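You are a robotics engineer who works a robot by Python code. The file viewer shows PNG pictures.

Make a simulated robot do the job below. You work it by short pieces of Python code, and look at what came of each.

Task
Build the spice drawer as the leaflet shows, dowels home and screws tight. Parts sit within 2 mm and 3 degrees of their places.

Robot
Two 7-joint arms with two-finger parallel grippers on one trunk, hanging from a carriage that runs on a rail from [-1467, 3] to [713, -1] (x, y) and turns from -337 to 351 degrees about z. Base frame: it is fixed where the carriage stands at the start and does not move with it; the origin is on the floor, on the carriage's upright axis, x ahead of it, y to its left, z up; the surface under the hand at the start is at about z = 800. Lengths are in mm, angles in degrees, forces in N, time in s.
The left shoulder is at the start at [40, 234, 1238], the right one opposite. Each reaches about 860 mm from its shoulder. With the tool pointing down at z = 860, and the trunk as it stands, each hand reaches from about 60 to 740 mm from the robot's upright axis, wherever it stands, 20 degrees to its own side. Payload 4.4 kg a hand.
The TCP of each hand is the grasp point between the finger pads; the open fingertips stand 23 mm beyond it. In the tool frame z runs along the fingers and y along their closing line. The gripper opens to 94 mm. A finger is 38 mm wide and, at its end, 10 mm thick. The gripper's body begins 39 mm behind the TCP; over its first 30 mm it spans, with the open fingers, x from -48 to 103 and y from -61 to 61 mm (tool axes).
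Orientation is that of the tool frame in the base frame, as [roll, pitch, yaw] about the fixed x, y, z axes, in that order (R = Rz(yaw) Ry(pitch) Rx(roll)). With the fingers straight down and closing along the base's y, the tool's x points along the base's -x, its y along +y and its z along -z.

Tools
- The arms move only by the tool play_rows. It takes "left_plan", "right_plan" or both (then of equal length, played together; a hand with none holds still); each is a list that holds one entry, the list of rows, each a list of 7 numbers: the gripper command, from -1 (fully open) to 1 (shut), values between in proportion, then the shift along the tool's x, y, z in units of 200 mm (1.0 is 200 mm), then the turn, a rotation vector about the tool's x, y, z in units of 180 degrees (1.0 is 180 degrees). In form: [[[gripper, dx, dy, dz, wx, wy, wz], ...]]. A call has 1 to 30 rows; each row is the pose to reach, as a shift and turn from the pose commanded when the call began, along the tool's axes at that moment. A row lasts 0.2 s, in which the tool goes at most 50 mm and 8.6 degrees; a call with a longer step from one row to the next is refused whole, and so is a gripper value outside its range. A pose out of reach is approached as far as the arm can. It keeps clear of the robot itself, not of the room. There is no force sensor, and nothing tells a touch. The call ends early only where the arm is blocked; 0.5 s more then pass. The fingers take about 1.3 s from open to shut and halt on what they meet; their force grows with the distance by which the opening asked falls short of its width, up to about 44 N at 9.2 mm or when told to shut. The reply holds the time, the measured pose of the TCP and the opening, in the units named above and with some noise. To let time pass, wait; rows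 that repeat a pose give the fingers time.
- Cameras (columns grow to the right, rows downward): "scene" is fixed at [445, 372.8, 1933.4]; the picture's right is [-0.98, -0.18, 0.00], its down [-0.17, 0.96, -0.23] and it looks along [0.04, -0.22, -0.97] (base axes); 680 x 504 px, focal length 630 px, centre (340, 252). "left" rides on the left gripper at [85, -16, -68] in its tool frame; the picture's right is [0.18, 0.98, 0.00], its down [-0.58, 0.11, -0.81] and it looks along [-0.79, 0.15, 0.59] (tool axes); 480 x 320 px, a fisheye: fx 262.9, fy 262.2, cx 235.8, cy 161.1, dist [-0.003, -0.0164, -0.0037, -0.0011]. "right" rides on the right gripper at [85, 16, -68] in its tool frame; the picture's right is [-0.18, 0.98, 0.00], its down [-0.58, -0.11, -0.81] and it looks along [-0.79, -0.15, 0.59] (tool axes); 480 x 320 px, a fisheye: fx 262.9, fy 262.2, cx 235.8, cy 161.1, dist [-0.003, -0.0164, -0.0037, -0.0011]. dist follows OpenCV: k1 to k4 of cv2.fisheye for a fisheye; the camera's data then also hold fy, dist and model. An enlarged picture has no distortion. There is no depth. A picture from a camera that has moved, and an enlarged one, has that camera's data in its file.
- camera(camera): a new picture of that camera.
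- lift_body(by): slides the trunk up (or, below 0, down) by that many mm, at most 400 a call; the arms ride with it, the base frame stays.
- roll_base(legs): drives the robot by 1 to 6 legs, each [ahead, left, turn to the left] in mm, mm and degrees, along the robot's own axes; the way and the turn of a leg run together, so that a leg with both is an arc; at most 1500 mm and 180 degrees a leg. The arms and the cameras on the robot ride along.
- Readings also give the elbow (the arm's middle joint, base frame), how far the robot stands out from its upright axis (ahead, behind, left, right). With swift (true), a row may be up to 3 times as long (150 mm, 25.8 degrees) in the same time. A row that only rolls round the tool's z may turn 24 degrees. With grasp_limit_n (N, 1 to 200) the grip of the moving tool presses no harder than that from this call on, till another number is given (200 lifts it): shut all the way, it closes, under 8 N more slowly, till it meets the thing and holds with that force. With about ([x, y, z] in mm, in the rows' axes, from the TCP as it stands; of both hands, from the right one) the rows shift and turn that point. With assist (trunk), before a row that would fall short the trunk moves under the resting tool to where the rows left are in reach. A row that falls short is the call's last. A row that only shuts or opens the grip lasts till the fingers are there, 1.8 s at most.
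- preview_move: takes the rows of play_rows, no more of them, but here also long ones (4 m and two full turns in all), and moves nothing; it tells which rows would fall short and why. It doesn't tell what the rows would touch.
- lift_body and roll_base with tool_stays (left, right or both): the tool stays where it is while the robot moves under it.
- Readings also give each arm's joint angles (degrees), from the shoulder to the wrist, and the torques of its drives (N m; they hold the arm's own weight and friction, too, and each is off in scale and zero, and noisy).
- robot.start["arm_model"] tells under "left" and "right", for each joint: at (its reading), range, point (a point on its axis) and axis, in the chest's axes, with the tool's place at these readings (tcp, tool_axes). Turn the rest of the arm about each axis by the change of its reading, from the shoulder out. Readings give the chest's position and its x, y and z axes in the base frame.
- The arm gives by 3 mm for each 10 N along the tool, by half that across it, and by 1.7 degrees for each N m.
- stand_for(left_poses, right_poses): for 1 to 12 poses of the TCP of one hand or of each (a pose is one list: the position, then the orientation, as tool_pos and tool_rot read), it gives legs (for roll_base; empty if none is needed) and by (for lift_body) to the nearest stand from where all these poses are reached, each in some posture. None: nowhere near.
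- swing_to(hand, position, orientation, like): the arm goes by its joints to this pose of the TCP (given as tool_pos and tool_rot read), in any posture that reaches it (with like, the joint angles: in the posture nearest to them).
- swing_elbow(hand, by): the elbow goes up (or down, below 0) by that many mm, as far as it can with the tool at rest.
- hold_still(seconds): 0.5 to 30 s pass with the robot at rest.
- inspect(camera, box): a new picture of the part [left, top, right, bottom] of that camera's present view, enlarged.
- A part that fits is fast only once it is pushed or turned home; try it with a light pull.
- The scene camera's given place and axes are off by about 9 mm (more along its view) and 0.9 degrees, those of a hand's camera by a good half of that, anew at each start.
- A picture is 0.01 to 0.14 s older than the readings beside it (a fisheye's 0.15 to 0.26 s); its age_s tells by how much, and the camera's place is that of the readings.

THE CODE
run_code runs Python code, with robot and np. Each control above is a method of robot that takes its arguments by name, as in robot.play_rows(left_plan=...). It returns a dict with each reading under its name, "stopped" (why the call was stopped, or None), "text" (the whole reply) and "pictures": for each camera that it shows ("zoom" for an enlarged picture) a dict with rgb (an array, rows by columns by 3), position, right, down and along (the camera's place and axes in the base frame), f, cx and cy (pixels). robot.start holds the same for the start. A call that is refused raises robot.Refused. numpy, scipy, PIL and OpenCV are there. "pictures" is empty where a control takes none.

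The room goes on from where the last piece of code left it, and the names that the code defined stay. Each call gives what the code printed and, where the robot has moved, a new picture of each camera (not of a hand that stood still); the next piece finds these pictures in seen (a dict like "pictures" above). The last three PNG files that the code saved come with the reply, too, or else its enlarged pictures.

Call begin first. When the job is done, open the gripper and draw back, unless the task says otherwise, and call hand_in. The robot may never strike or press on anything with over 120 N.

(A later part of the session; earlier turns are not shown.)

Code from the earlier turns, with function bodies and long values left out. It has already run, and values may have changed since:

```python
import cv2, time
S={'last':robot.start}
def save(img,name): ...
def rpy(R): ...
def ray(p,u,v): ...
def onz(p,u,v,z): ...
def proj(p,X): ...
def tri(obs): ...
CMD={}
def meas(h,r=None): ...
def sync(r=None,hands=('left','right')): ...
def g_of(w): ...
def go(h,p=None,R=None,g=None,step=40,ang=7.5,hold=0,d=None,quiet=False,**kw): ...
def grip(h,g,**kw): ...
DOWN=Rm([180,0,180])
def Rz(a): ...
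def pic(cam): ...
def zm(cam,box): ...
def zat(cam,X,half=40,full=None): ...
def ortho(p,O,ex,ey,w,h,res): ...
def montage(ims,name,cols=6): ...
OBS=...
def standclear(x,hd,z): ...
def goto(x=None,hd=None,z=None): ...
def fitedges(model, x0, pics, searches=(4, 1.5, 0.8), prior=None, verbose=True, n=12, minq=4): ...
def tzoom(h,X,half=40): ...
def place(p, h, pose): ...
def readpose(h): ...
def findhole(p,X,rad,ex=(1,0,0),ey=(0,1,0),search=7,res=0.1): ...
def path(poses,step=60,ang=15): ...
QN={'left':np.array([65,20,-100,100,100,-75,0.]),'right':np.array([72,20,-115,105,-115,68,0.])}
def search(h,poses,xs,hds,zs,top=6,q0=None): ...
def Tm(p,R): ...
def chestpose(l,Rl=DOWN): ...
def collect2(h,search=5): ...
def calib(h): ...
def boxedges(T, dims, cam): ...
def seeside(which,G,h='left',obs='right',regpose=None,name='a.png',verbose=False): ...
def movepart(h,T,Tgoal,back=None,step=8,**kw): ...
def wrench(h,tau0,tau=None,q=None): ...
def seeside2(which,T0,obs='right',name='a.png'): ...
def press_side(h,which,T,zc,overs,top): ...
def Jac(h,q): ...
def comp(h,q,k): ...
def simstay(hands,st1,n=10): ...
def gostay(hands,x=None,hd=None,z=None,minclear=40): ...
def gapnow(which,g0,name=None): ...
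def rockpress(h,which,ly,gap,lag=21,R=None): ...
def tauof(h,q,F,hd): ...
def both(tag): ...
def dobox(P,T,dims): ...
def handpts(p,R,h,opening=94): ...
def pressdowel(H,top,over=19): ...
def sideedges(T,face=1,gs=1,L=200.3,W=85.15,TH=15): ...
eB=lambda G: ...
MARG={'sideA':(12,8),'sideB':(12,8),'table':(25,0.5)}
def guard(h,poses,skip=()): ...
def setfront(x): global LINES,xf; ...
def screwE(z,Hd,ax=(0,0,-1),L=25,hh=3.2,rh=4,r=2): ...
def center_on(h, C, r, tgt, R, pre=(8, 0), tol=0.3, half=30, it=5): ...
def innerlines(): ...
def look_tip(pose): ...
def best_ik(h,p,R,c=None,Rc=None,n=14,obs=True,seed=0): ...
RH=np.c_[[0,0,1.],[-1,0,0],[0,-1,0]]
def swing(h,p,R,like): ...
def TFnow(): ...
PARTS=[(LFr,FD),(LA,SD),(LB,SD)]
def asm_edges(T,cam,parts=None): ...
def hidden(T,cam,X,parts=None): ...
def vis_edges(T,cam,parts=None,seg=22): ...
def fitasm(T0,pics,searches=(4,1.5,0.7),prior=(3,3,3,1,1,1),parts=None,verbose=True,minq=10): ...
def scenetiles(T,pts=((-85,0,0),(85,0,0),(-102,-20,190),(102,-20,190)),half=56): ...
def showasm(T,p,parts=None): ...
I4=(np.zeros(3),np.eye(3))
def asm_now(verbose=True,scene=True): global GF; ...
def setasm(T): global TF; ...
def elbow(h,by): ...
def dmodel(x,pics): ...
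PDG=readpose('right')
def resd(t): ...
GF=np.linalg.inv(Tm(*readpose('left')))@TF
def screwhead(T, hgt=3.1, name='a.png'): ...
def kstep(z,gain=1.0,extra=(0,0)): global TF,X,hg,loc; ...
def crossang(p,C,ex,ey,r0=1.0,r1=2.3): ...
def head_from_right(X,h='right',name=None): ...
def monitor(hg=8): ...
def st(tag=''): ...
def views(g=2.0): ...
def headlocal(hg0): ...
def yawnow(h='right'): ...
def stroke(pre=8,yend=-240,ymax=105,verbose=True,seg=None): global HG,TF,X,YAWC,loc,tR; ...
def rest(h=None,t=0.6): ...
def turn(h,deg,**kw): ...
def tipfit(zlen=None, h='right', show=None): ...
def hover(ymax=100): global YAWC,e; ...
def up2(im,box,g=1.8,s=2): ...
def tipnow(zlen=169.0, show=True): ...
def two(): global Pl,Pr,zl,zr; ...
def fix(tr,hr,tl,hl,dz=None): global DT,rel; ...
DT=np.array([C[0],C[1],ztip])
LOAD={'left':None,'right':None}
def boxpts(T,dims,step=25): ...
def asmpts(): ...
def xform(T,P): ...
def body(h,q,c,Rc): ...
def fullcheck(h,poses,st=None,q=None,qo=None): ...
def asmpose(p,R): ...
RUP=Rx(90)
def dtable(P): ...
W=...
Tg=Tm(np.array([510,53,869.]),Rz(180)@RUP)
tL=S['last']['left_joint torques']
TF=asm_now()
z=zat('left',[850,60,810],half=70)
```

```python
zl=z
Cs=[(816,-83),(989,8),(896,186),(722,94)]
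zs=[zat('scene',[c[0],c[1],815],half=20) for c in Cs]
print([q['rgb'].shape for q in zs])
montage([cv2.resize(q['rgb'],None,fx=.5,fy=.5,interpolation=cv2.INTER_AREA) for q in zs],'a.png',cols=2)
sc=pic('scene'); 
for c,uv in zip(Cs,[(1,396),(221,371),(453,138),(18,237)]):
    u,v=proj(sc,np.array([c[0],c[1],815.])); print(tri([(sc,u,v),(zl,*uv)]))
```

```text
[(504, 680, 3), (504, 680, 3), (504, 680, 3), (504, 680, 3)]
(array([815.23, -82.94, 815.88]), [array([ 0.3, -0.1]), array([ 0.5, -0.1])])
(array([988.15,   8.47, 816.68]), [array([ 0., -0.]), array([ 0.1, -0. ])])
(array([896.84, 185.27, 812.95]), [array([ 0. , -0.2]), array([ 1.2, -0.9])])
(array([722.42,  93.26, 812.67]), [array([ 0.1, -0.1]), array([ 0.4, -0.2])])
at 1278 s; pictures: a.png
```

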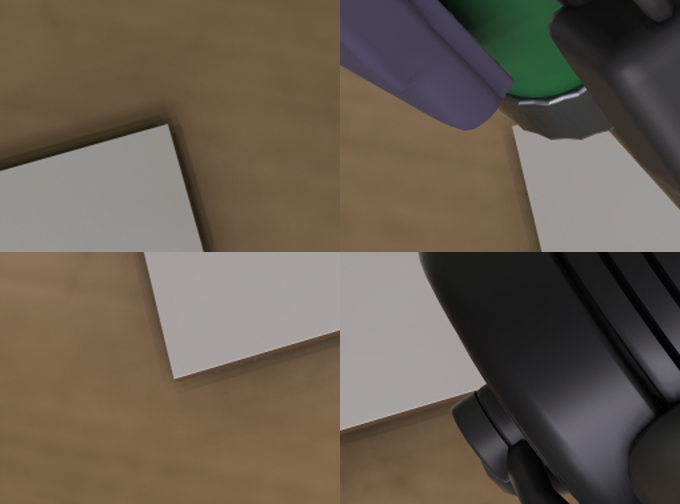

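```python
print(PDG)
setasm(TF)
def drawerobs(T):
    global TF
    TF=T; 
    for k in ('sideA','sideB'): OBS.pop(k,None)
    OBS['drawer']=(lambda T,PP:(lambda P:np.min([dobox(P,T@L,d) for L,d in PP],axis=0)))(T.copy(),list(PARTS))
drawerobs(TF); MARG['drawer']=(15,6)
Ph=[(np.array([126,-157.5,1090.]),Rz(y)@DOWN) for y in (0,)]
for yw in (90,0,45,135):
    print(yw); o=search('right',[(np.array([126,-157.5,1090.]),Rz(yw)@DOWN),(np.array([126,-157.5,962.]),Rz(yw)@DOWN)],(-620,-550,-480),(30,42),(1426,1520),top=3,q0=S['last']['right_joint angles'])
```

```text
(array([ 125.39, -157.55,  974.47]), array([[-0.,  1., -0.],
       [ 1.,  0.,  0.],
       [ 0., -0., -1.]]))
90
0
((-620, 42, 1520), np.float64(9.8), 13, 39, array([  66.,   68., -105.,   66.,  -83.,   53., -141.]), array([  50.,   50., -100.,   36.,  -68.,   45., -159.]), 14)
((-620, 30, 1426), np.float64(2.1), 23, 8, array([  77.,   57.,  -99.,   67.,  -89.,   69., -140.]), array([  64.,   46.,  -99.,   47.,  -84.,   57., -149.]), 8)
((-620, 42, 1426), np.float64(0.4), 28, 2, array([  77.,   76., -103.,   77.,  -87.,   64., -137.]), array([  63.,   64., -106.,   61.,  -79.,   49., -144.]), 7)
45
((-480, 42, 1520), np.float64(-7.0), 14, -28, array([  69.,   80., -113.,  100., -104.,   48., -157.]), array([  56.,   65., -117.,   80., -100.,   31., -158.]), 8)
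((-480, 30, 1520), np.float64(-10.4), 5, -42, array([  70.,   64., -108.,   93., -103.,   55., -161.]), array([  57.,   52., -110.,   72., -100.,   41., -167.]), 8)
((-480, 42, 1426), np.float64(-16.8), 13, -67, array([  78.,   89., -108.,  110., -101.,   62., -159.]), array([  67.,   76., -116.,   96., -104.,   43., -156.]), 7)
135
at 1278 s; pictures: none, as the robot has not moved
```

```python
for yw in (-90,-45):
    print(yw); o=search('right',[(np.array([126,-157.5,1075.]),Rz(yw)@DOWN),(np.array([126,-157.5,962.]),Rz(yw)@DOWN)],(-660,-600,-540),(25,35,45),(1380,1450,1520),top=4,q0=S['last']['right_joint angles'])
```

```text
-90
((-660, 25, 1380), np.float64(12.8), 18, 51, array([ 80.,  43., -97.,  47., -86.,  74., -61.]), array([ 68.,  29., -95.,  20., -82.,  67., -75.]), 19)
((-660, 35, 1450), np.float64(12.8), 19, 51, array([ 72.,  56., -99.,  53., -83.,  65., -59.]), array([ 59.,  39., -95.,  21., -74.,  58., -76.]), 21)
((-660, 45, 1450), np.float64(11.9), 40, 48, array([  72.,   72., -104.,   63.,  -80.,   59.,  -56.]), array([  57.,   59., -103.,   42.,  -68.,   50.,  -68.]), 13)
((-600, 45, 1520), np.float64(9.2), 39, 37, array([  65.,   73., -108.,   72.,  -84.,   48.,  -47.]), array([  50.,   58., -106.,   49.,  -69.,   39.,  -61.]), 14)
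-45
((-660, 25, 1380), np.float64(12.8), 18, 51, array([  79.,   43.,  -97.,   47.,  -86.,   75., -106.]), array([  68.,   29.,  -94.,   20.,  -82.,   67., -120.]), 19)
((-660, 35, 1450), np.float64(12.8), 19, 51, array([  72.,   56.,  -99.,   53.,  -83.,   65., -104.]), array([  59.,   39.,  -95.,   21.,  -74.,   59., -121.]), 21)
((-660, 45, 1450), np.float64(11.9), 40, 48, array([  72.,   72., -104.,   63.,  -80.,   59., -101.]), array([  57.,   59., -103.,   42.,  -68.,   50., -113.]), 13)
((-600, 45, 1520), np.float64(9.2), 39, 37, array([  65.,   73., -108.,   72.,  -83.,   48.,  -92.]), array([  50.,   58., -106.,   49.,  -69.,   39., -106.]), 14)
at 1278 s; pictures: none, as the robot has not moved
```

```python
go('left',[520,260,1100],Rz(-90)@DOWN,step=35); rest('left',t=0.5)
goto(-650,42,1450); sync()
W=[CMD['right'],(np.array([100,50,1230.]),Rz(-50)@DOWN),(np.array([126,-157.5,1190.]),Rz(-80)@DOWN),(np.array([126,-157.5,1050.]),Rz(-90)@DOWN),(np.array([126,-157.5,962.]),Rz(-90)@DOWN)]
for n in range(2,6): print(fullcheck('right',path(W[:n])))
```

```text
left t=1279.4 pos=[ 520.1  258.5 1100.2] rot=[179.9  -0.1  90. ] open=44.7 err=[ 0.1 -1.5  0.2] rerr=[ 0.1 -0.1 -0. ] q=[ 73.  38. -93. 108.  72. -81. -33.] 
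left t=1279.9 pos=[ 518.4  259.  1099.5] rot=[-180.    -0.1   90.1] open=44.7 err=[-1.6 -1.  -0.5] rerr=[0.1 0.  0.1] q=[ 73.  38. -93. 107.  73. -81. -33.] 
stand [-658.3, 2.6, 42.8] [-659.1, 1.9, 1445.8]
{'err': np.float64(0.1), 'marg': 23, 'q': array([ 89.,  57., -98.,  72., -87.,  81., -73.])}
{'err': np.float64(0.1), 'marg': 23, 'q': array([  85.,   77., -100.,   72.,  -86.,   76.,  -62.]), 'arm-wall': 12, 'load-drivers': 20}
{'err': np.float64(0.1), 'marg': 23, 'q': array([  70.,   67., -104.,   59.,  -79.,   58.,  -58.]), 'arm-wall': 12, 'hand-drivers': 12, 'load-drivers': 0}
{'err': np.float64(0.1), 'marg': 23, 'q': array([  58.,   57., -102.,   41.,  -70.,   52.,  -68.]), 'arm-wall': 12, 'arm-drivers': 51, 'hand-drivers': -1, 'load-table': 7, 'load-drivers': 0}
at 1288 s; pictures: scene, right, left
```

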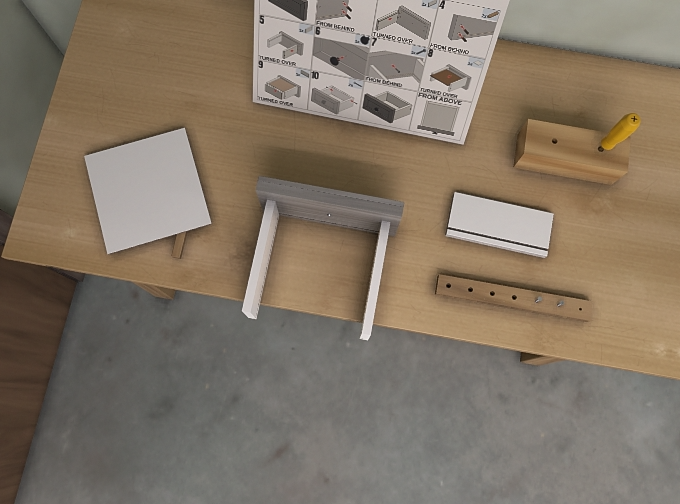

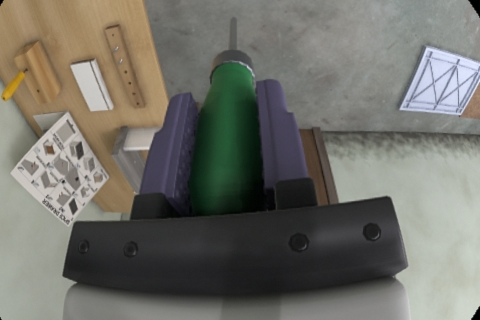

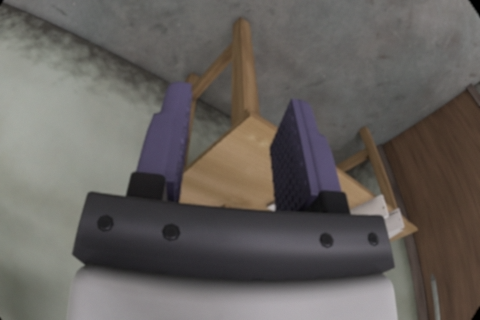

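```python
TF=fitasm(TF,scenetiles(TF),prior=(3,3,.5,.3,.3,2)); print(TF[:3,3],rpy(TF[:3,:3])); drawerobs(TF)
zs=[zat('scene',[c[0],c[1],814],half=20) for c in Cs]; ZS_sheet=zs
zh=zat('scene',[126,-157.5,870],half=20); H,sco,r_,vis=findhole(zh,[126,-157.5,870],4.5); print(H,sco,r_)
W=[CMD['right'],(np.array([120,100,1150.]),Rz(-50)@DOWN),(np.array([135,-50,1060.]),Rz(-80)@DOWN),(np.array([126,-157.5,1045.]),Rz(-90)@DOWN)]
print(fullcheck('right',path(W)))
for w in W[1:]: go('right',*w,step=30,quiet=True,skip=('drivers',))
rest(t=0.6); print(S['last']['right_elbow'],meas('right')[0])
zr=tzoom('right',DT,20); zh=zat('scene',[126,-157.5,880],half=25)
montage([np.clip(zr['rgb']*1.3,0,255).astype(np.uint8),zh['rgb']],'a.png')
```

```text
asm fit [ 0.08  0.02 -0.01 -0.07 -0.01  0.02] n 229 inl 187 sd [0.03 0.07 0.22 0.04 0.03 0.02]
[508.65  53.09 863.58] [ 89.98   0.02 179.56]
[ 125.37 -157.96  870.  ] 0.2828217 5.099999999999997
{'err': np.float64(0.1), 'marg': 23, 'q': array([ 66.,  67., -99.,  58., -81.,  59., -58.]), 'arm-wall': 57, 'hand-drivers': 7, 'load-drivers': 0}
[-128.3, -282.4, 1370.1] [ 124.9 -157.6 1046.6]
at 1296 s; pictures: scene, right, a.png
```

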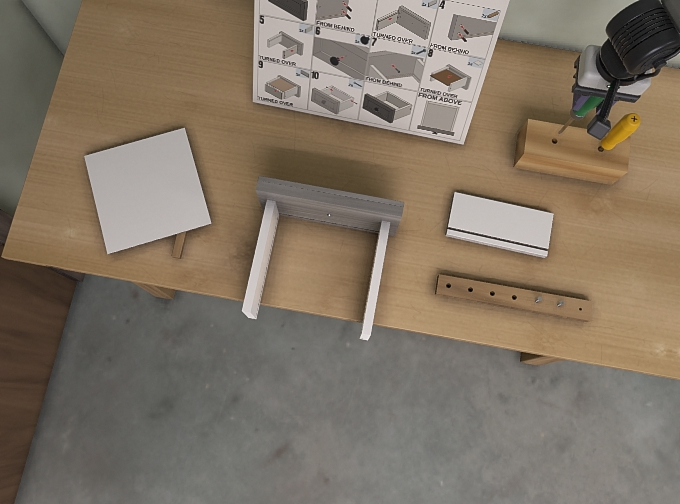

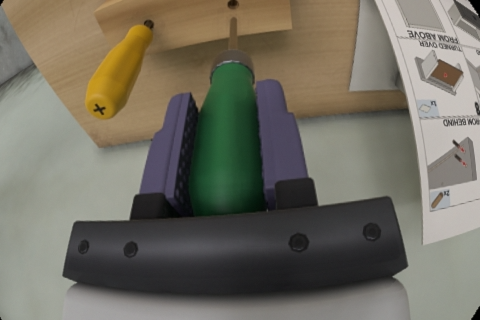

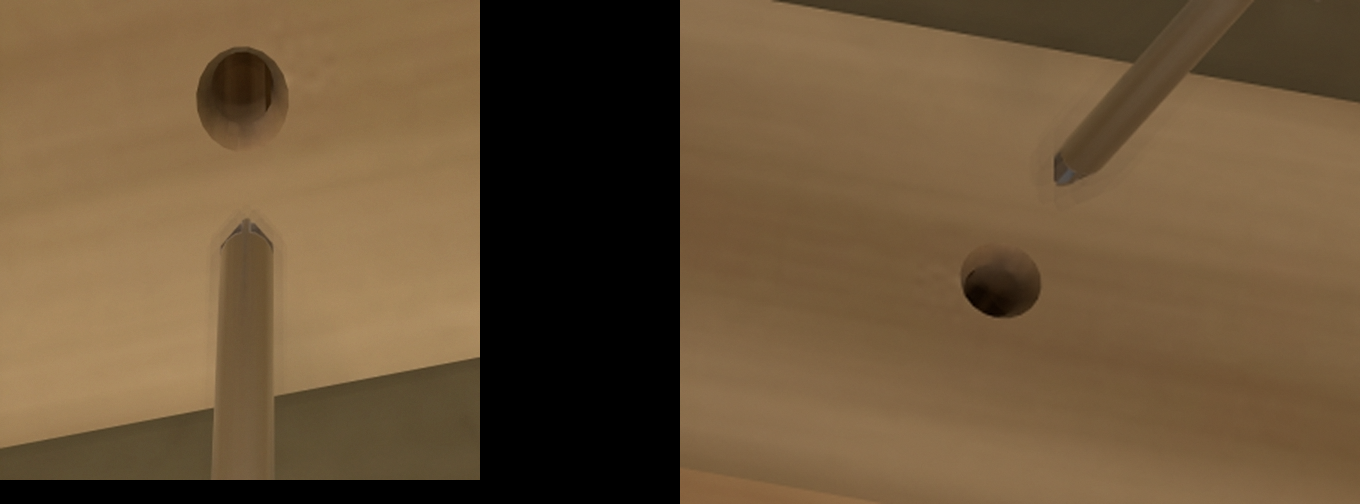

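```python
Pr=readpose('right'); a=place(zr,'right',Pr)
Xt,e1=tri([(a,246,219),(zh,377,183)]); Xh,e2=tri([(a,242,98),(zh,321,280)]); print(Xt,Xh,e1,e2,Pr[1].T@(Xt-Pr[0]))
zt=place(zr,'right',I4); d=ray(zt,246,219); o=zt['position']; DT=o+d*(155.2-o[2])/d[2]; tip=Pr[0]+Pr[1]@DT; Hh=onz(a,242,98,870); print(DT,tip,Hh)
rel=tip-Hh
go('right',d=[-rel[0],-rel[1],-10],step=5,quiet=True,skip=('drivers',)); rest(t=0.5); tR=S['last']['right_joint torques']
go('right',d=[0,0,-25],step=6,quiet=True,skip=('drivers',)); rest(t=0.5); print(meas('right')[0]-CMD['right'][0],wrench('right',tR)[0])
for k in range(3):
    p,R=meas('right'); dz=(p+R@DT)[2]-807
    go('right',d=[rel[0]*.3*0,0,-min(25,max(dz,0)+1)],step=5,quiet=True,skip=('drivers',)); rest(t=0.5); p,R=meas('right'); print(p+R@DT,p-CMD['right'][0],wrench('right',tR)[0])
    if (p-CMD['right'][0])[2]>2.5 or dz<3: break
```

```text
[ 124.62 -163.73  888.43] [ 125.29 -157.72  870.45] [array([3.8, 6.1]), array([1.4, 5.5])] [array([3.5, 4.4]), array([1.7, 4.1])] [ -5.    -0.27 158.24]
[ -3.07  -0.33 155.2 ] [ 124.57 -161.78  891.46] [ 124.94 -157.35  870.  ]
[-1.97 -0.64  0.4 ] [ 1.29 -1.31 -0.16]
[ 124.61 -156.35  830.81] [-1.97  0.06  1.  ] [ 0.52 -3.17  0.14]
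[ 124.37 -157.34  807.41] [-1.67 -0.94  2.41] [ 0.81 -4.12 -3.08]
[ 124.37 -157.37  807.3 ] [-1.67 -1.24  3.71] [-0.03 -4.35 -4.4 ]
at 1304 s; pictures: scene, right
```

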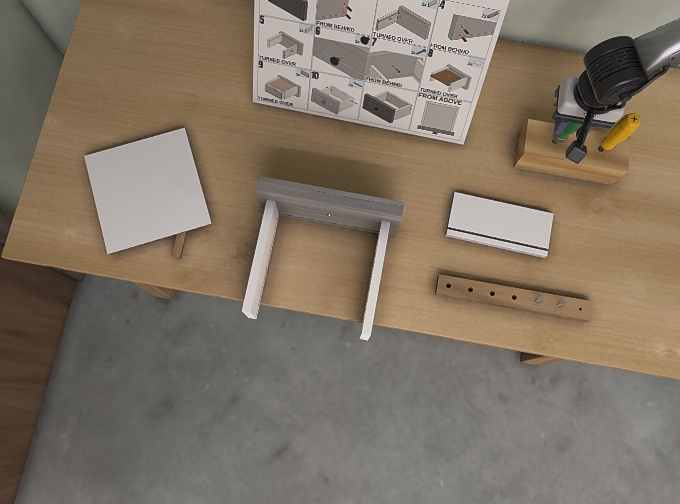

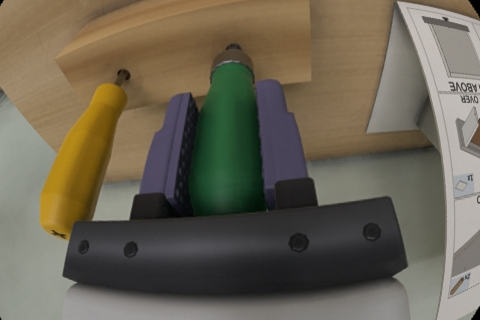

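```python
go('right',d=[0,0,1.5],quiet=True,skip=('drivers',)); grip('right',g_of(46)); rest(t=0.5); LOAD['right']=None
go('right',d=[0,0,75],step=15,quiet=True,skip=('drivers',)); rest(t=0.5)
go('right',[135,-20,1080],Rz(-80)@DOWN,step=35,skip=('drivers',)); go('right',[-60,150,1150],Rz(-20)@DOWN,step=40); rest(t=0.5)
z=zat('scene',[100,-157,930],half=60); save(z['rgb'],'a.png'); print(S['last']['text'])
```

```text
Traceback (most recent call last):
  File "code170", line 1, in <module>
    go('right',d=[0,0,1.5],quiet=True,skip=('drivers',)); grip('right',g_of(46)); rest(t=0.5); LOAD['right']=None
                                                          ~~~~^^^^^^^^^^^^^^^^^^
  File "code4", line 40, in grip
    return play(h,[CMD[h]],g,**kw)
  File "code23", line 39, in play
    if not noguard: guard(h,poses,skip)
                    ~~~~~^^^^^^^^^^^^^^
  File "code81", line 10, in guard
    if bad: raise RuntimeError(f'GUARD {bad} q={np.round(q)}')
            ^^^^^^^^^^^^^^^^^^^^^^^^^^^^^^^^^^^^^^^^^^^^^^^^^^
RuntimeError: GUARD ['hand-drivers -3'] q=[ 54.  56. -94.  40. -76.  54. -67.]
at 1304 s; pictures: scene
```

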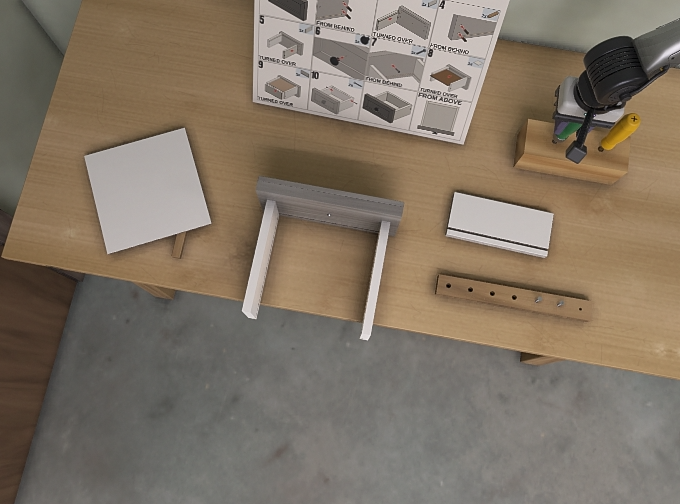

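```python
grip('right',g_of(46),skip=('drivers',)); rest(t=0.5); LOAD['right']=None
go('right',d=[0,0,75],step=15,quiet=True,skip=('drivers',)); rest(t=0.5)
go('right',[135,-20,1080],Rz(-80)@DOWN,step=35,skip=('drivers',)); go('right',[-60,150,1150],Rz(-20)@DOWN,step=40); rest(t=0.5)
z=zat('scene',[100,-157,930],half=60); save(z['rgb'],'a.png'); print(S['last']['text'])
```

```text
right t=1304.6 pos=[ 124.3 -154.6  961.7] rot=[-180.     0.1   89.9] open=45.9 err=[-2.07 -1.54  1.41] rerr=[-0.1  0.  -0.1] q=[ 54.  56. -94.  40. -76.  54. -67.] 
right t=1308.8 pos=[ 133.6  -22.1 1082. ] rot=[-179.9    0.1  100. ] open=45.9 err=[-1.4 -2.1  2. ] rerr=[-0.12  0.08 -0.  ] q=[ 72.  55. -97.  56. -86.  67. -57.] 
right t=1311.1 pos=[ -60.   149.9 1150. ] rot=[-179.9    0.1  159.9] open=45.9 err=[ 0.  -0.1  0. ] rerr=[-0.13 -0.06 -0.1 ] q=[  82.   50. -100.   94.  -97.   74.  -71.] 
time: 1311.6
left_tool_pos: [-414.2, 428.9, 1133.0]
left_tool_rot: [-180.0, -0.2, 118.3]
left_opening: 44.7
left_joint angles: [73.4, 37.9, -93.8, 107.6, 72.9, -80.9, -33.0]
left_joint torques: [19.51, 0.99, 8.15, 1.04, 0.15, 0.1, -0.01]
left_elbow: [-709.8, 554.9, 1357.9]
right_tool_pos: [-60.1, 150.3, 1150.1]
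right_tool_rot: [-179.9, 0.0, 159.8]
right_opening: 45.9
right_joint angles: [81.9, 49.9, -100.4, 94.5, -96.7, 73.9, -71.0]
right_joint torques: [17.49, 1.62, 7.34, -0.27, -0.21, 0.03, -0.05]
right_elbow: [-95.2, -163.5, 1402.8]
trunk travel left (down, up): [-584.0, 186.0]
robot x, y, heading: [-658.3, 2.6, 42.8]
stands out: [595.0, 94.0, 507.0, 577.0]
chest position: [-659.4, 1.1, 1447.4]
chest axes: [[0.7336, 0.6796, 0.0], [-0.6796, 0.7336, 0.0], [0.0, 0.0, 1.0]]
at 1312 s; pictures: scene, right, a.png
```

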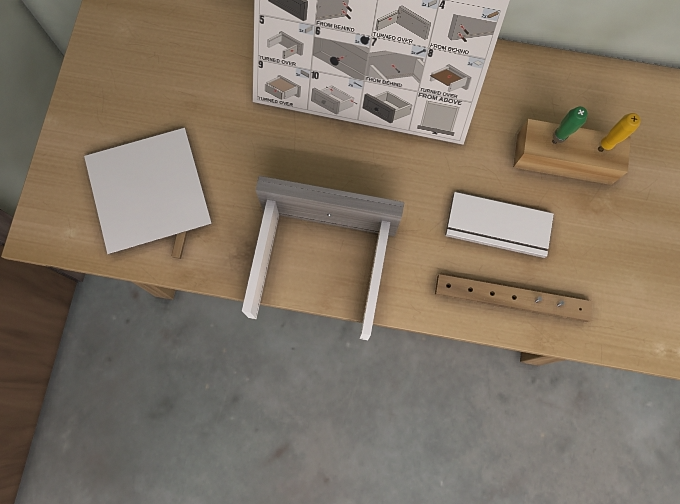

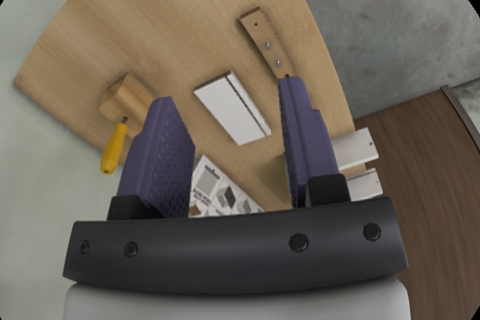

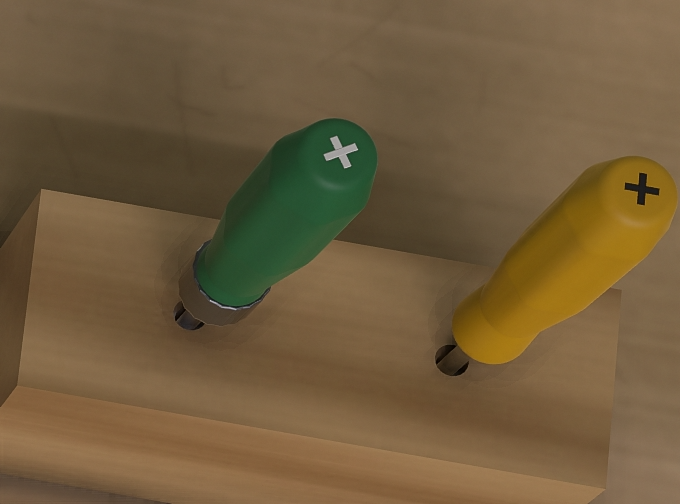

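```python
print(RH,QN)
RS1=np.array([[1,0,0],[0,0,1],[0,-1,0.]]).T   # camera on +x side, below the plane
RS2=np.array([[-1,0,0],[0,0,-1],[0,-1,0.]]).T # camera on -x side, above the plane
print(np.linalg.det(RS1),np.linalg.det(RS2))
OBS_save=dict(OBS); 
for nm,R in (('RS1',RS1),('RS2',RS2)):
    print(nm); o=search('left',[(np.array([890,330,830.]),R),(np.array([890,190,815.]),R),(np.array([890,250,900.]),R)],(450,550,650,700),(20,35,50),(1250,1350,1430),top=5)
```

```text
[[ 0. -1.  0.]
 [ 0.  0. -1.]
 [ 1.  0.  0.]] {'left': array([  65.,   20., -100.,  100.,  100.,  -75.,    0.]), 'right': array([  72.,   20., -115.,  105., -115.,   68.,    0.])}
1.0 1.0
RS1
((700, 50, 1250), np.float64(11.7), 12, 77, array([ 50.,  24., -94.,  64., 152., -90., 147.]), array([ 52.,  29., -95.,  89., 152., -73., 157.]), 7)
((650, 50, 1250), np.float64(11.2), 11, 77, array([ 51.,  16., -93.,  53., 153., -94., 147.]), array([ 53.,  22., -93.,  80., 153., -75., 158.]), 7)
((700, 50, 1350), np.float64(9.3), 9, 77, array([  43.,    6.,  -95.,   25.,  148., -106.,  131.]), array([ 44.,  21., -95.,  69., 149., -81., 147.]), 14)
((650, 35, 1350), np.float64(9.2), 9, 77, array([ 41.,  21., -91.,  38., 155., -96., 133.]), array([ 42.,  31., -91.,  73., 154., -74., 144.]), 10)
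((700, 35, 1350), np.float64(9.2), 9, 77, array([ 38.,  29., -92.,  51., 155., -90., 132.]), array([ 40.,  37., -93.,  82., 154., -71., 142.]), 9)
RS2
((650, 35, 1250), np.float64(19.2), 24, 77, array([ 34.,  33., -66.,  70., 140., -89., -25.]), array([ 33.,  36., -66.,  93., 139., -74., -12.]), 6)
((700, 35, 1250), np.float64(19.2), 23, 77, array([ 31.,  40., -68.,  78., 141., -86., -27.]), array([ 30.,  43., -68., 100., 140., -71., -15.]), 6)
((700, 35, 1350), np.float64(19.2), 19, 77, array([ 29.,  28., -70.,  51., 137., -96., -40.]), array([ 26.,  35., -70.,  81., 137., -78., -27.]), 9)
((650, 50, 1250), np.float64(19.0), 19, 77, array([ 47.,  15., -84.,  53., 145., -96., -29.]), array([ 47.,  22., -84.,  80., 145., -78., -16.]), 7)
((700, 50, 1250), np.float64(18.8), 19, 77, array([ 45.,  24., -85.,  64., 145., -92., -29.]), array([ 45.,  29., -85.,  89., 145., -76., -17.]), 7)
at 1312 s; pictures: none, as the robot has not moved
```

```python
pr_,Rr_=chestpose([300,-60,-290],Rz(0)@DOWN); print(pr_,fullcheck('right',path([CMD['right'],(pr_,Rr_)])))
go('right',pr_,Rr_,step=40); rest(t=0.5)
print(standclear(650,35,1330)); print(S['last']['right_elbow'])
```

```text
[-398.54  160.96 1157.4 ] {'err': np.float64(0.0), 'marg': 11, 'q': array([  80.,   26., -107.,  133., -111.,   81.,  -70.])}
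right t=1313.9 pos=[-398.5  162.3 1156.1] rot=[-179.7   -0.1 -137.3] open=45.9 err=[ 0.04  1.34 -1.3 ] rerr=[-0.29 -0.13 -0.11] q=[  80.   26. -107.  133. -111.   81.  -70.] 
{'left': {'wall': [557.0, 724.0], 'leaflet': [532.0, 536.0], 'cab': [170.0, 154.0], 'table': [354.0, 232.0], 'drivers': [560.0, 891.0], 'drawer': [360.0, 319.0]}, 'right': {'wall': [173.0, 460.0], 'leaflet': [219.0, 321.0], 'cab': [-60.0, 175.0], 'table': [342.0, 215.0], 'drivers': [680.0, 717.0], 'drawer': [351.0, 261.0]}}
[-130.1, -8.1, 1380.8]
at 1314 s; pictures: scene, right
```

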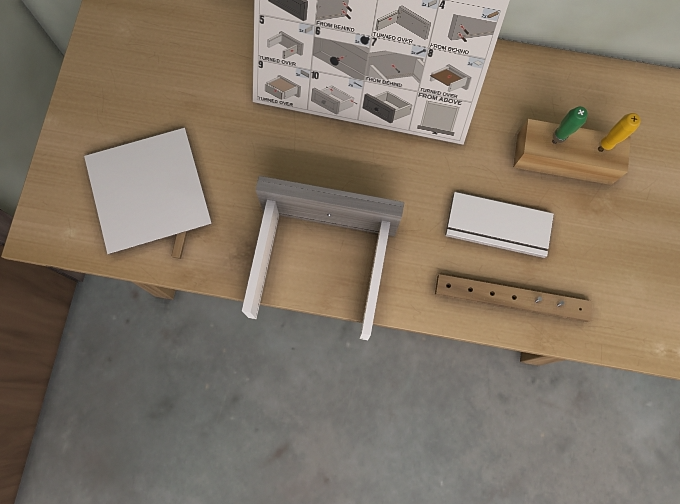

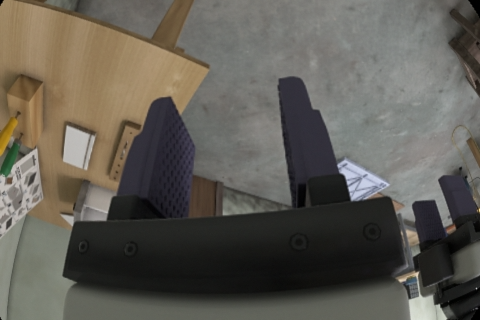

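```python
elbow('right',-230)
o=search('left',[(np.array([890,330,830.]),RS2),(np.array([890,190,815.]),RS2),(np.array([890,250,900.]),RS2)],(480,540,600),(15,25,35),(1250,1320),top=10)
for s_ in ((540,25,1280),(600,35,1280),(600,25,1280)): print(s_,standclear(*s_)['right'])
```

```text
elbow None [-195.8, -66.5, 1200.2] [44.0, 24.6, -70.1, 132.9, -123.9, 114.6, -86.4]
((540, 25, 1250), np.float64(19.2), 22, 77, array([ 37.,  30., -61.,  57., 142., -91., -25.]), array([ 35.,  33., -62.,  82., 141., -74., -13.]), 7)
((600, 25, 1250), np.float64(19.2), 20, 77, array([ 32.,  38., -63.,  70., 144., -86., -27.]), array([ 31.,  41., -63.,  93., 143., -69., -15.]), 7)
((600, 25, 1320), np.float64(19.2), 22, 77, array([ 31.,  30., -64.,  51., 142., -93., -36.]), array([ 28.,  36., -64.,  80., 141., -75., -23.]), 9)
((600, 35, 1250), np.float64(19.2), 22, 77, array([ 37.,  26., -65.,  60., 139., -93., -24.]), array([ 36.,  30., -65.,  84., 138., -77., -11.]), 7)
((540, 15, 1320), np.float64(17.9), 18, 77, array([ 30.,  33., -61.,  47., 146., -92., -38.]), array([ 27.,  39., -60.,  77., 146., -73., -26.]), 10)
((480, 15, 1250), np.float64(17.6), 18, 77, array([ 36.,  34., -59.,  53., 146., -90., -28.]), array([ 35.,  38., -58.,  78., 146., -72., -16.]), 7)
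((480, 25, 1250), np.float64(16.5), 16, 77, array([ 44.,  18., -61.,  36., 139., -99., -28.]), array([ 40.,  25., -60.,  68., 140., -79., -13.]), 9)
((600, 35, 1320), np.float64(16.5), 17, 77, array([ 42.,  16., -80.,  35., 147., -98., -40.]), array([ 41.,  26., -80.,  71., 147., -77., -26.]), 10)
((540, 35, 1250), np.float64(16.2), 16, 77, array([ 43.,  15., -64.,  41., 136., -99., -26.]), array([ 40.,  21., -63.,  72., 137., -81., -11.]), 8)
((600, 15, 1320), np.float64(15.3), 15, 77, array([ 24.,  41., -62.,  61., 149., -86., -40.]), array([ 22.,  46., -62.,  87., 148., -68., -29.]), 9)
(540, 25, 1280) {'wall': [130.0, 408.0], 'leaflet': [91.0, 227.0], 'cab': [157.0, 273.0], 'table': [170.0, 167.0], 'drivers': [530.0, 608.0], 'drawer': [246.0, 155.0]}
(600, 35, 1280) {'wall': [173.0, 460.0], 'leaflet': [144.0, 286.0], 'cab': [68.0, 225.0], 'table': [170.0, 167.0], 'drivers': [614.0, 665.0], 'drawer': [283.0, 192.0]}
(600, 25, 1280) {'wall': [130.0, 408.0], 'leaflet': [118.0, 254.0], 'cab': [97.0, 213.0], 'table': [170.0, 167.0], 'drivers': [584.0, 666.0], 'drawer': [289.0, 199.0]}
at 1317 s; pictures: scene
```

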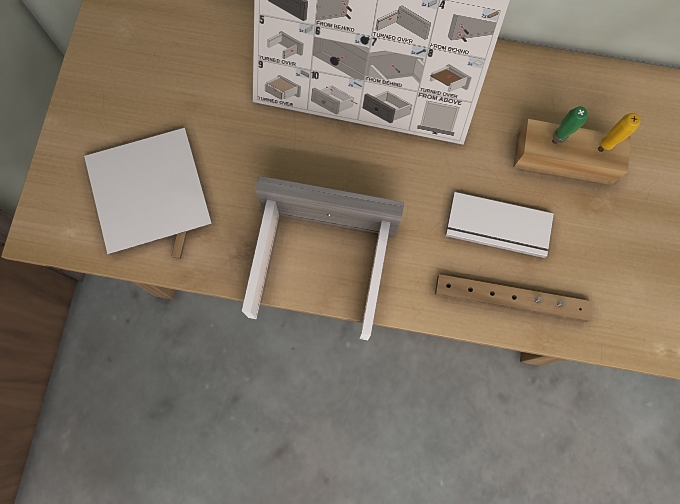

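```python
goto(560,25,1280); sync()
W=[CMD['left'],(np.array([780,400,950.]),RS2),(np.array([770,275,800.]),RS2)]
print(fullcheck('left',path(W))); print(S['last']['left_tool_pos'],S['last']['left_tool_rot'])
```

```text
stand [566.0, -2.3, 26.2] [566.4, -1.7, 1280.5]
{'err': np.float64(0.0), 'marg': 5, 'q': array([ 32.,  42., -84.,  76., 154., -74., -43.]), 'hand-table': 34}
[924.5, 336.6, 964.5] [-180.0, -0.2, 101.6]
at 1328 s; pictures: scene, right, left
```

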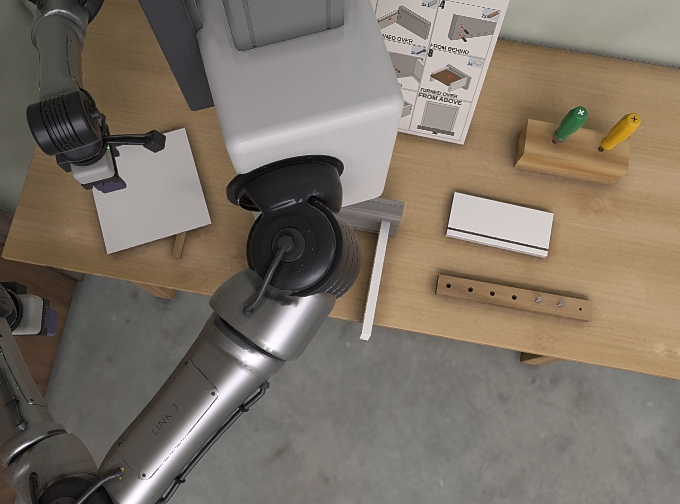

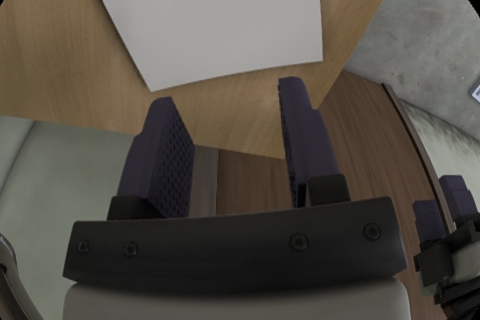

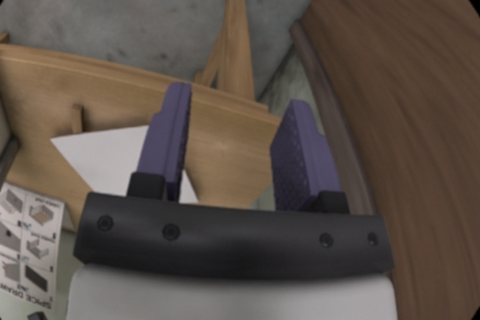

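```python
elbow('left',-70)
W=[CMD['left'],(np.array([800,400,930.]),RS2),(np.array([770,275,793.]),RS2)]
print(fullcheck('left',path(W)))
go('left',*W[1],step=35); go('left',*W[2],step=30); rest('left',t=0.6)
z=zat('left',[850,120,808],half=70); save(np.rot90(z['rgb'],-1),'a.png'); print(z['position'])
```

```text
elbow None [659.9, 524.9, 1117.2] [57.9, 36.5, -73.3, 107.8, 64.6, -94.4, -38.0]
{'err': np.float64(0.0), 'marg': 19, 'q': array([ 17.,  37., -58.,  75., 136., -82., -32.]), 'hand-table': 34}
left t=1333.8 pos=[801.3 399.2 929.8] rot=[ -89.9    0.  -179.9] open=44.7 err=[ 1.3 -0.8 -0.2] rerr=[-0.1 -0.   0.1] q=[ 26.  50. -51.  82. 145. -91. -19.] 
left t=1335.6 pos=[770.1 273.6 795.4] rot=[ -89.9    0.1 -180. ] open=44.7 err=[ 0.1 -1.4  2.4] rerr=[-0.1 -0.1 -0. ] q=[ 16.  37. -57.  75. 135. -83. -31.] 
left t=1336.2 pos=[770.  274.4 795. ] rot=[-90.1   0.1 179.9] open=44.7 err=[ 0.  -0.6  2. ] rerr=[ 0.1 -0.1 -0.1] q=[ 16.  37. -57.  75. 135. -83. -31.] 
[678.76 346.96 813.17]
at 1336 s; pictures: scene, left, a.png
```

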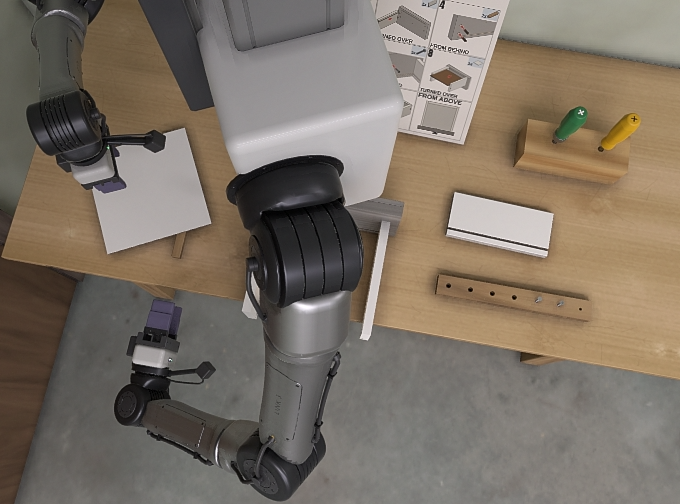

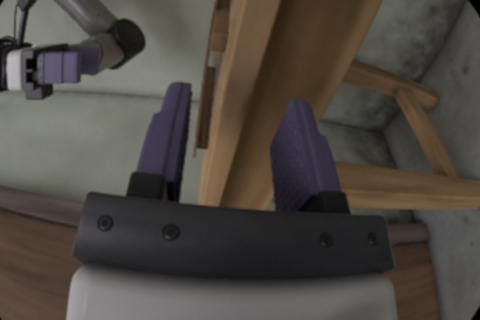

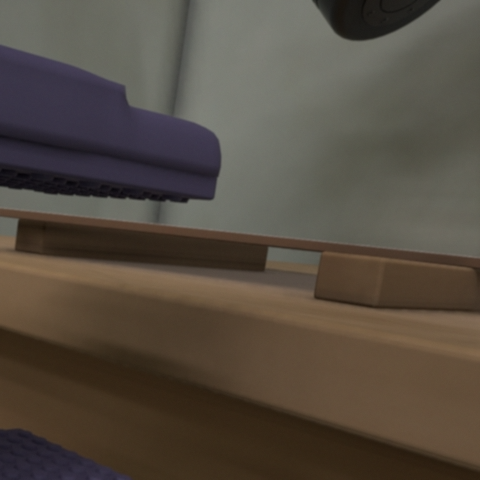

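```python
zA=zat('left',[896,186,812],half=22); zB=zat('left',[772,170,808],half=22); zC=zat('left',[722,94,812],half=22)
im1,a,b=ortho(zA,[896,186,812],[-0.6,-0.8,0],[0,0,-1],50,40,0.1)
im2,a,b=ortho(zB,[772,170,812],[-0.88,-0.47,0],[0,0,-1],50,40,0.1)
im3,a,b=ortho(zC,[722,94,812],[-1,-0.17,0],[0,0,-1],50,40,0.1)
def rul(im):
    im=np.clip(im*1.6,0,255).astype(np.uint8)
    for k in range(0,401,50): cv2.line(im,(0,k),(15,k),(255,0,0),1); cv2.putText(im,str(832-k//10),(18,k+4),0,0.4,(255,255,0),1)
    return im
zf=place(tzoom('left',[19,-30,0],60),'left',I4); imf,a,b=ortho(zf,[19,-30,-10],[0,0,1],[0,1,0],80,50,0.16)
imf=np.clip(imf*1.8,0,255).astype(np.uint8)
montage([rul(im1),rul(im2),rul(im3),imf],'a.png',cols=2); print(a[0],a[-1],b[0],b[-1])
```

```text
-40.0 39.999999999998295 -25.0 24.920000000000044
at 1336 s; pictures: a.png
```

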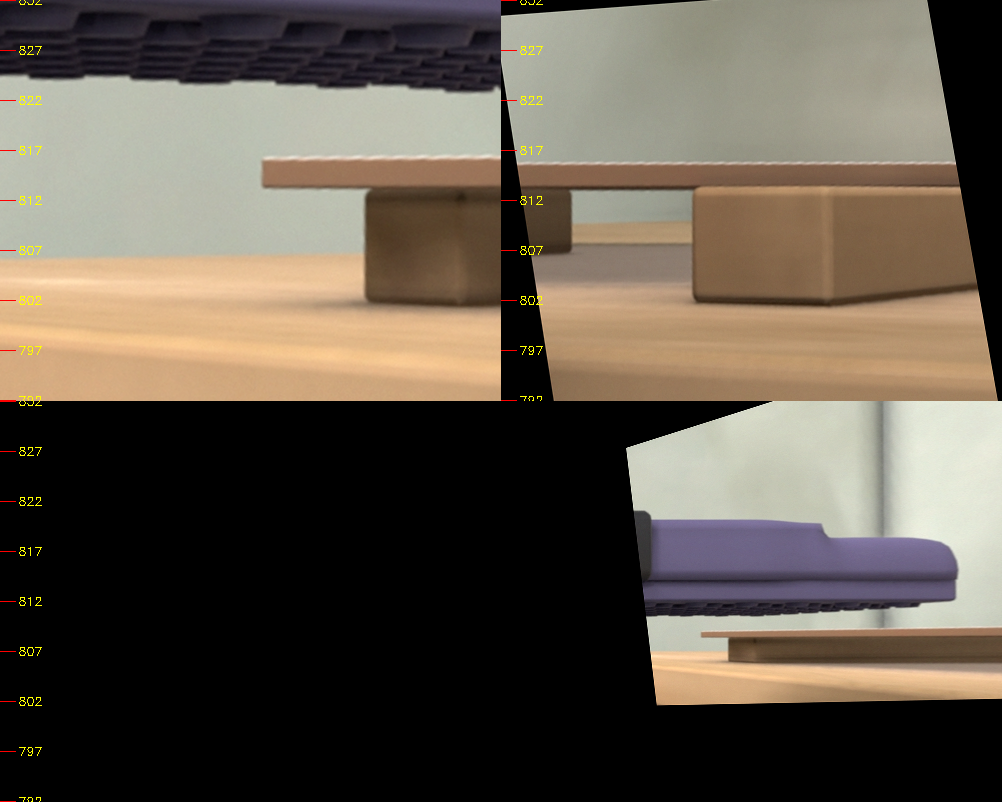

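```python
go('left',[730,350,830],RS2,step=30,quiet=True); rest('left',t=0.5)
# sheet frame: x across the drawer (200.5), y along the way in (195.5), z up
def sheetmodel(x):
    c=np.array([x[0],x[1],x[2]]); R=Rz(x[3]); a,b=x[4]/2,x[5]/2; C=[c+R@[sx*a,sy*b,0] for sx,sy in ((-1,-1),(1,-1),(1,1),(-1,1))]
    return [(C[i],C[(i+1)%4],0) for i in range(4)]
sp=[]
for u,v in ((110,175),(170,150),(195,200),(130,230)): sp.append(zm('scene',[u-45,v-40,u+45,v+40]))
xs=fitedges(sheetmodel,[856,51,815.2,-62.2,200.5,195.5],sp+ZS_sheet,prior=[5,5,0.01,2,3,3],searches=(3,1.2,0.6),n=16)
print(S['last']['right_tool_pos'],S['last']['right_tool_rot'])
W=[CMD['right'],(np.array([856,51,870.]),Rz(28)@DOWN),(np.array([856,51,838.]),Rz(28)@DOWN),(np.array([845,143,838.]),Rz(90)@DOWN)]
print(fullcheck('right',path(W)))
```

```text
left t=1337.9 pos=[732.5 349.1 830. ] rot=[-90.    0.1 179.9] open=44.7 err=[ 2.5 -0.9  0. ] rerr=[-0.  -0.1 -0.1] q=[ 16.  48. -54.  79. 140. -88. -32.] 
fit [855.76  51.11 815.2  -62.27 201.16 196.1 ] n [24, 17, 19, 26] med [0.02, 0.02, 0.01, 0.01]
[864.8, 77.0, 991.1] [-179.8, -0.1, -154.2]
{'err': np.float64(0.2), 'marg': 1, 'q': array([  49.,   17.,  -95.,  109., -133.,   87., -149.]), 'hand-table': 15}
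at 1338 s; pictures: scene, left, 4136_zoom.png, 4137_zoom.png, 4138_zoom.png
```

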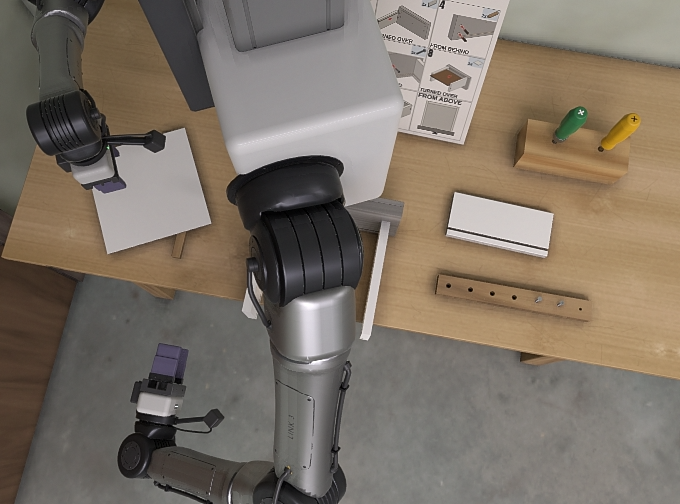

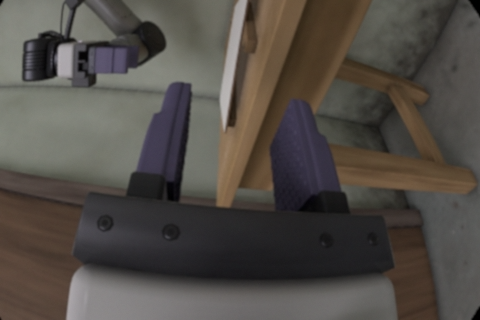

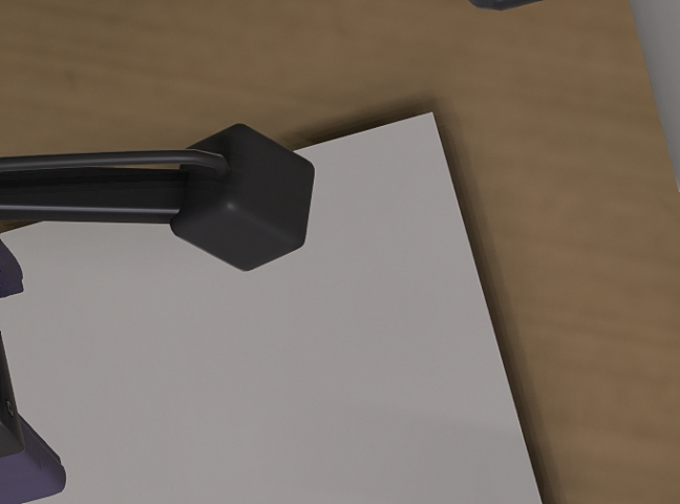

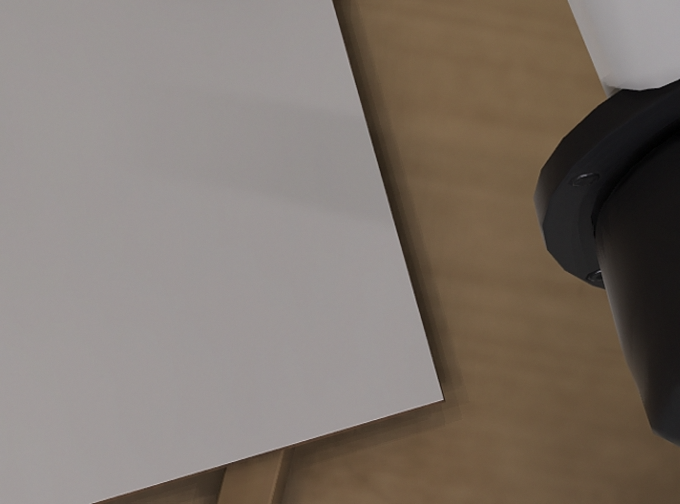

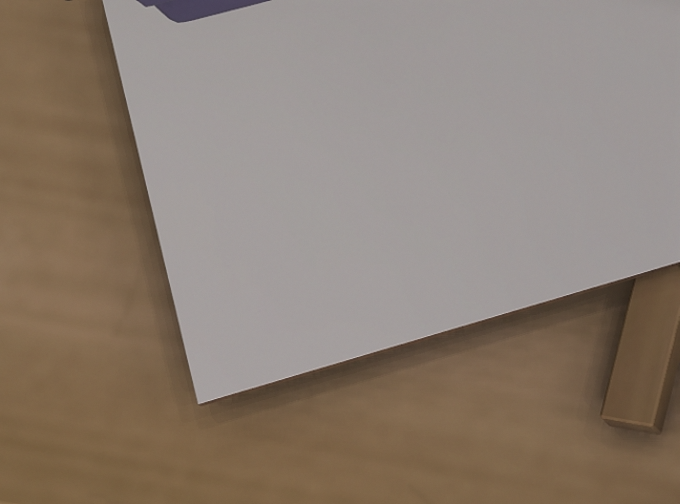

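```python
SHD=(201.1,196.0,3.0)
grip('right',g_of(66)); go('right',[853,51,860],Rz(27.7)@DOWN,step=25); rest(t=0.5)
go('right',[853,51,843],step=5); rest(t=0.5); tR=S['last']['right_joint torques']
for k in range(5):
    go('right',d=[0,0,-2],step=2,quiet=True); rest(t=0.5); lag=meas('right')[0]-CMD['right'][0]; F=wrench('right',tR)[0]; print(meas('right')[0],lag,F)
    if F[2]<-3.2: break
def batten():
    z=zat('scene',[772,150,812],half=30); return z
b0=batten(); save(b0['rgb'],'a.png')
```

```text
right t=1338.8 pos=[864.9  77.  991. ] rot=[-179.8   -0.1 -154.2] open=66.1 err=[1.4 0.7 1.5] rerr=[0. 0. 0.] q=[  44.   25.  -70.  133. -124.  115.  -86.] 
right t=1341.2 pos=[853.4  52.9 861.5] rot=[-179.8   -0.1 -152.3] open=66.1 err=[0.4 1.9 1.5] rerr=[-0.22 -0.    0.  ] q=[  44.   32.  -90.  124. -137.   92.  -90.] 
right t=1342.9 pos=[853.6  52.4 844.8] rot=[-179.8   -0.1 -152.3] open=66.1 err=[0.6 1.4 1.8] rerr=[-0.22 -0.    0.  ] q=[  42.   31.  -91.  122. -138.   90.  -90.] 
[853.1  52.1 840.4] [ 0.1  1.1 -0.6] [-0.52 -2.16  0.71]
[853.9  52.  839.6] [0.9 1.  0.6] [-0.94  0.07 -0.61]
[851.6  53.2 838.1] [-1.4  2.2  1.1] [ 0.11 -1.44 -0.29]
[851.7  53.2 838. ] [-1.3  2.2  3. ] [ 2.19 -0.37 -5.07]
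at 1347 s; pictures: scene, right, a.png
```

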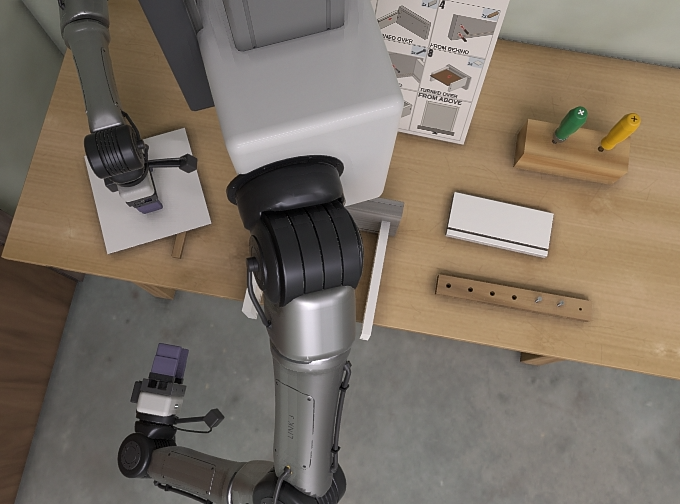

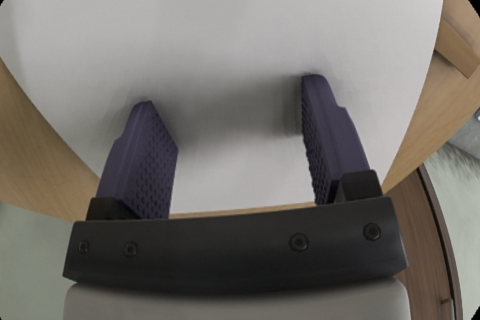

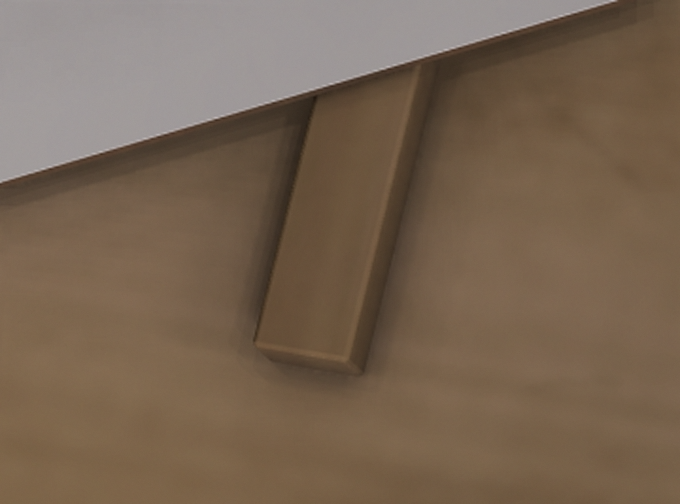

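```python
def sheetfit(x0,searches=(6,2,0.7),extra=[]):
    f=pic('scene'); ps=[]
    for e in sheetmodel(x0): ps.append(zat('scene',e[0]*0.7+np.array(x0[:3])*0.3,half=50,full=f))
    return fitedges(sheetmodel,x0,ps+extra,prior=[8,8,0.01,4,.01,.01],searches=searches,n=16,minq=12)
xs[4:]=[201.16,196.1]
p0,R0=CMD['right']; go('right',p0+[-3,18,0],Rz(12)@R0,step=4,ang=3); rest(t=0.5)
xs=sheetfit(xs+[-3,18,0,12,0,0]); b1=batten()
montage([b0['rgb'],b1['rgb']],'a.png')
```

```text
right t=1348.5 pos=[851.6  69.9 838.4] rot=[ 180.     0.  -140.2] open=65.8 err=[1.6 0.9 3.4] rerr=[-0.  -0.   0.1] q=[  45.   28.  -94.  119. -137.   88. -101.] 
fit [855.67  56.98 815.2  -59.46 201.16 196.1 ] n [15, 7, 17, 20] med [0.02, 0.02, 0.02, 0.01]
at 1349 s; pictures: scene, right, a.png
```

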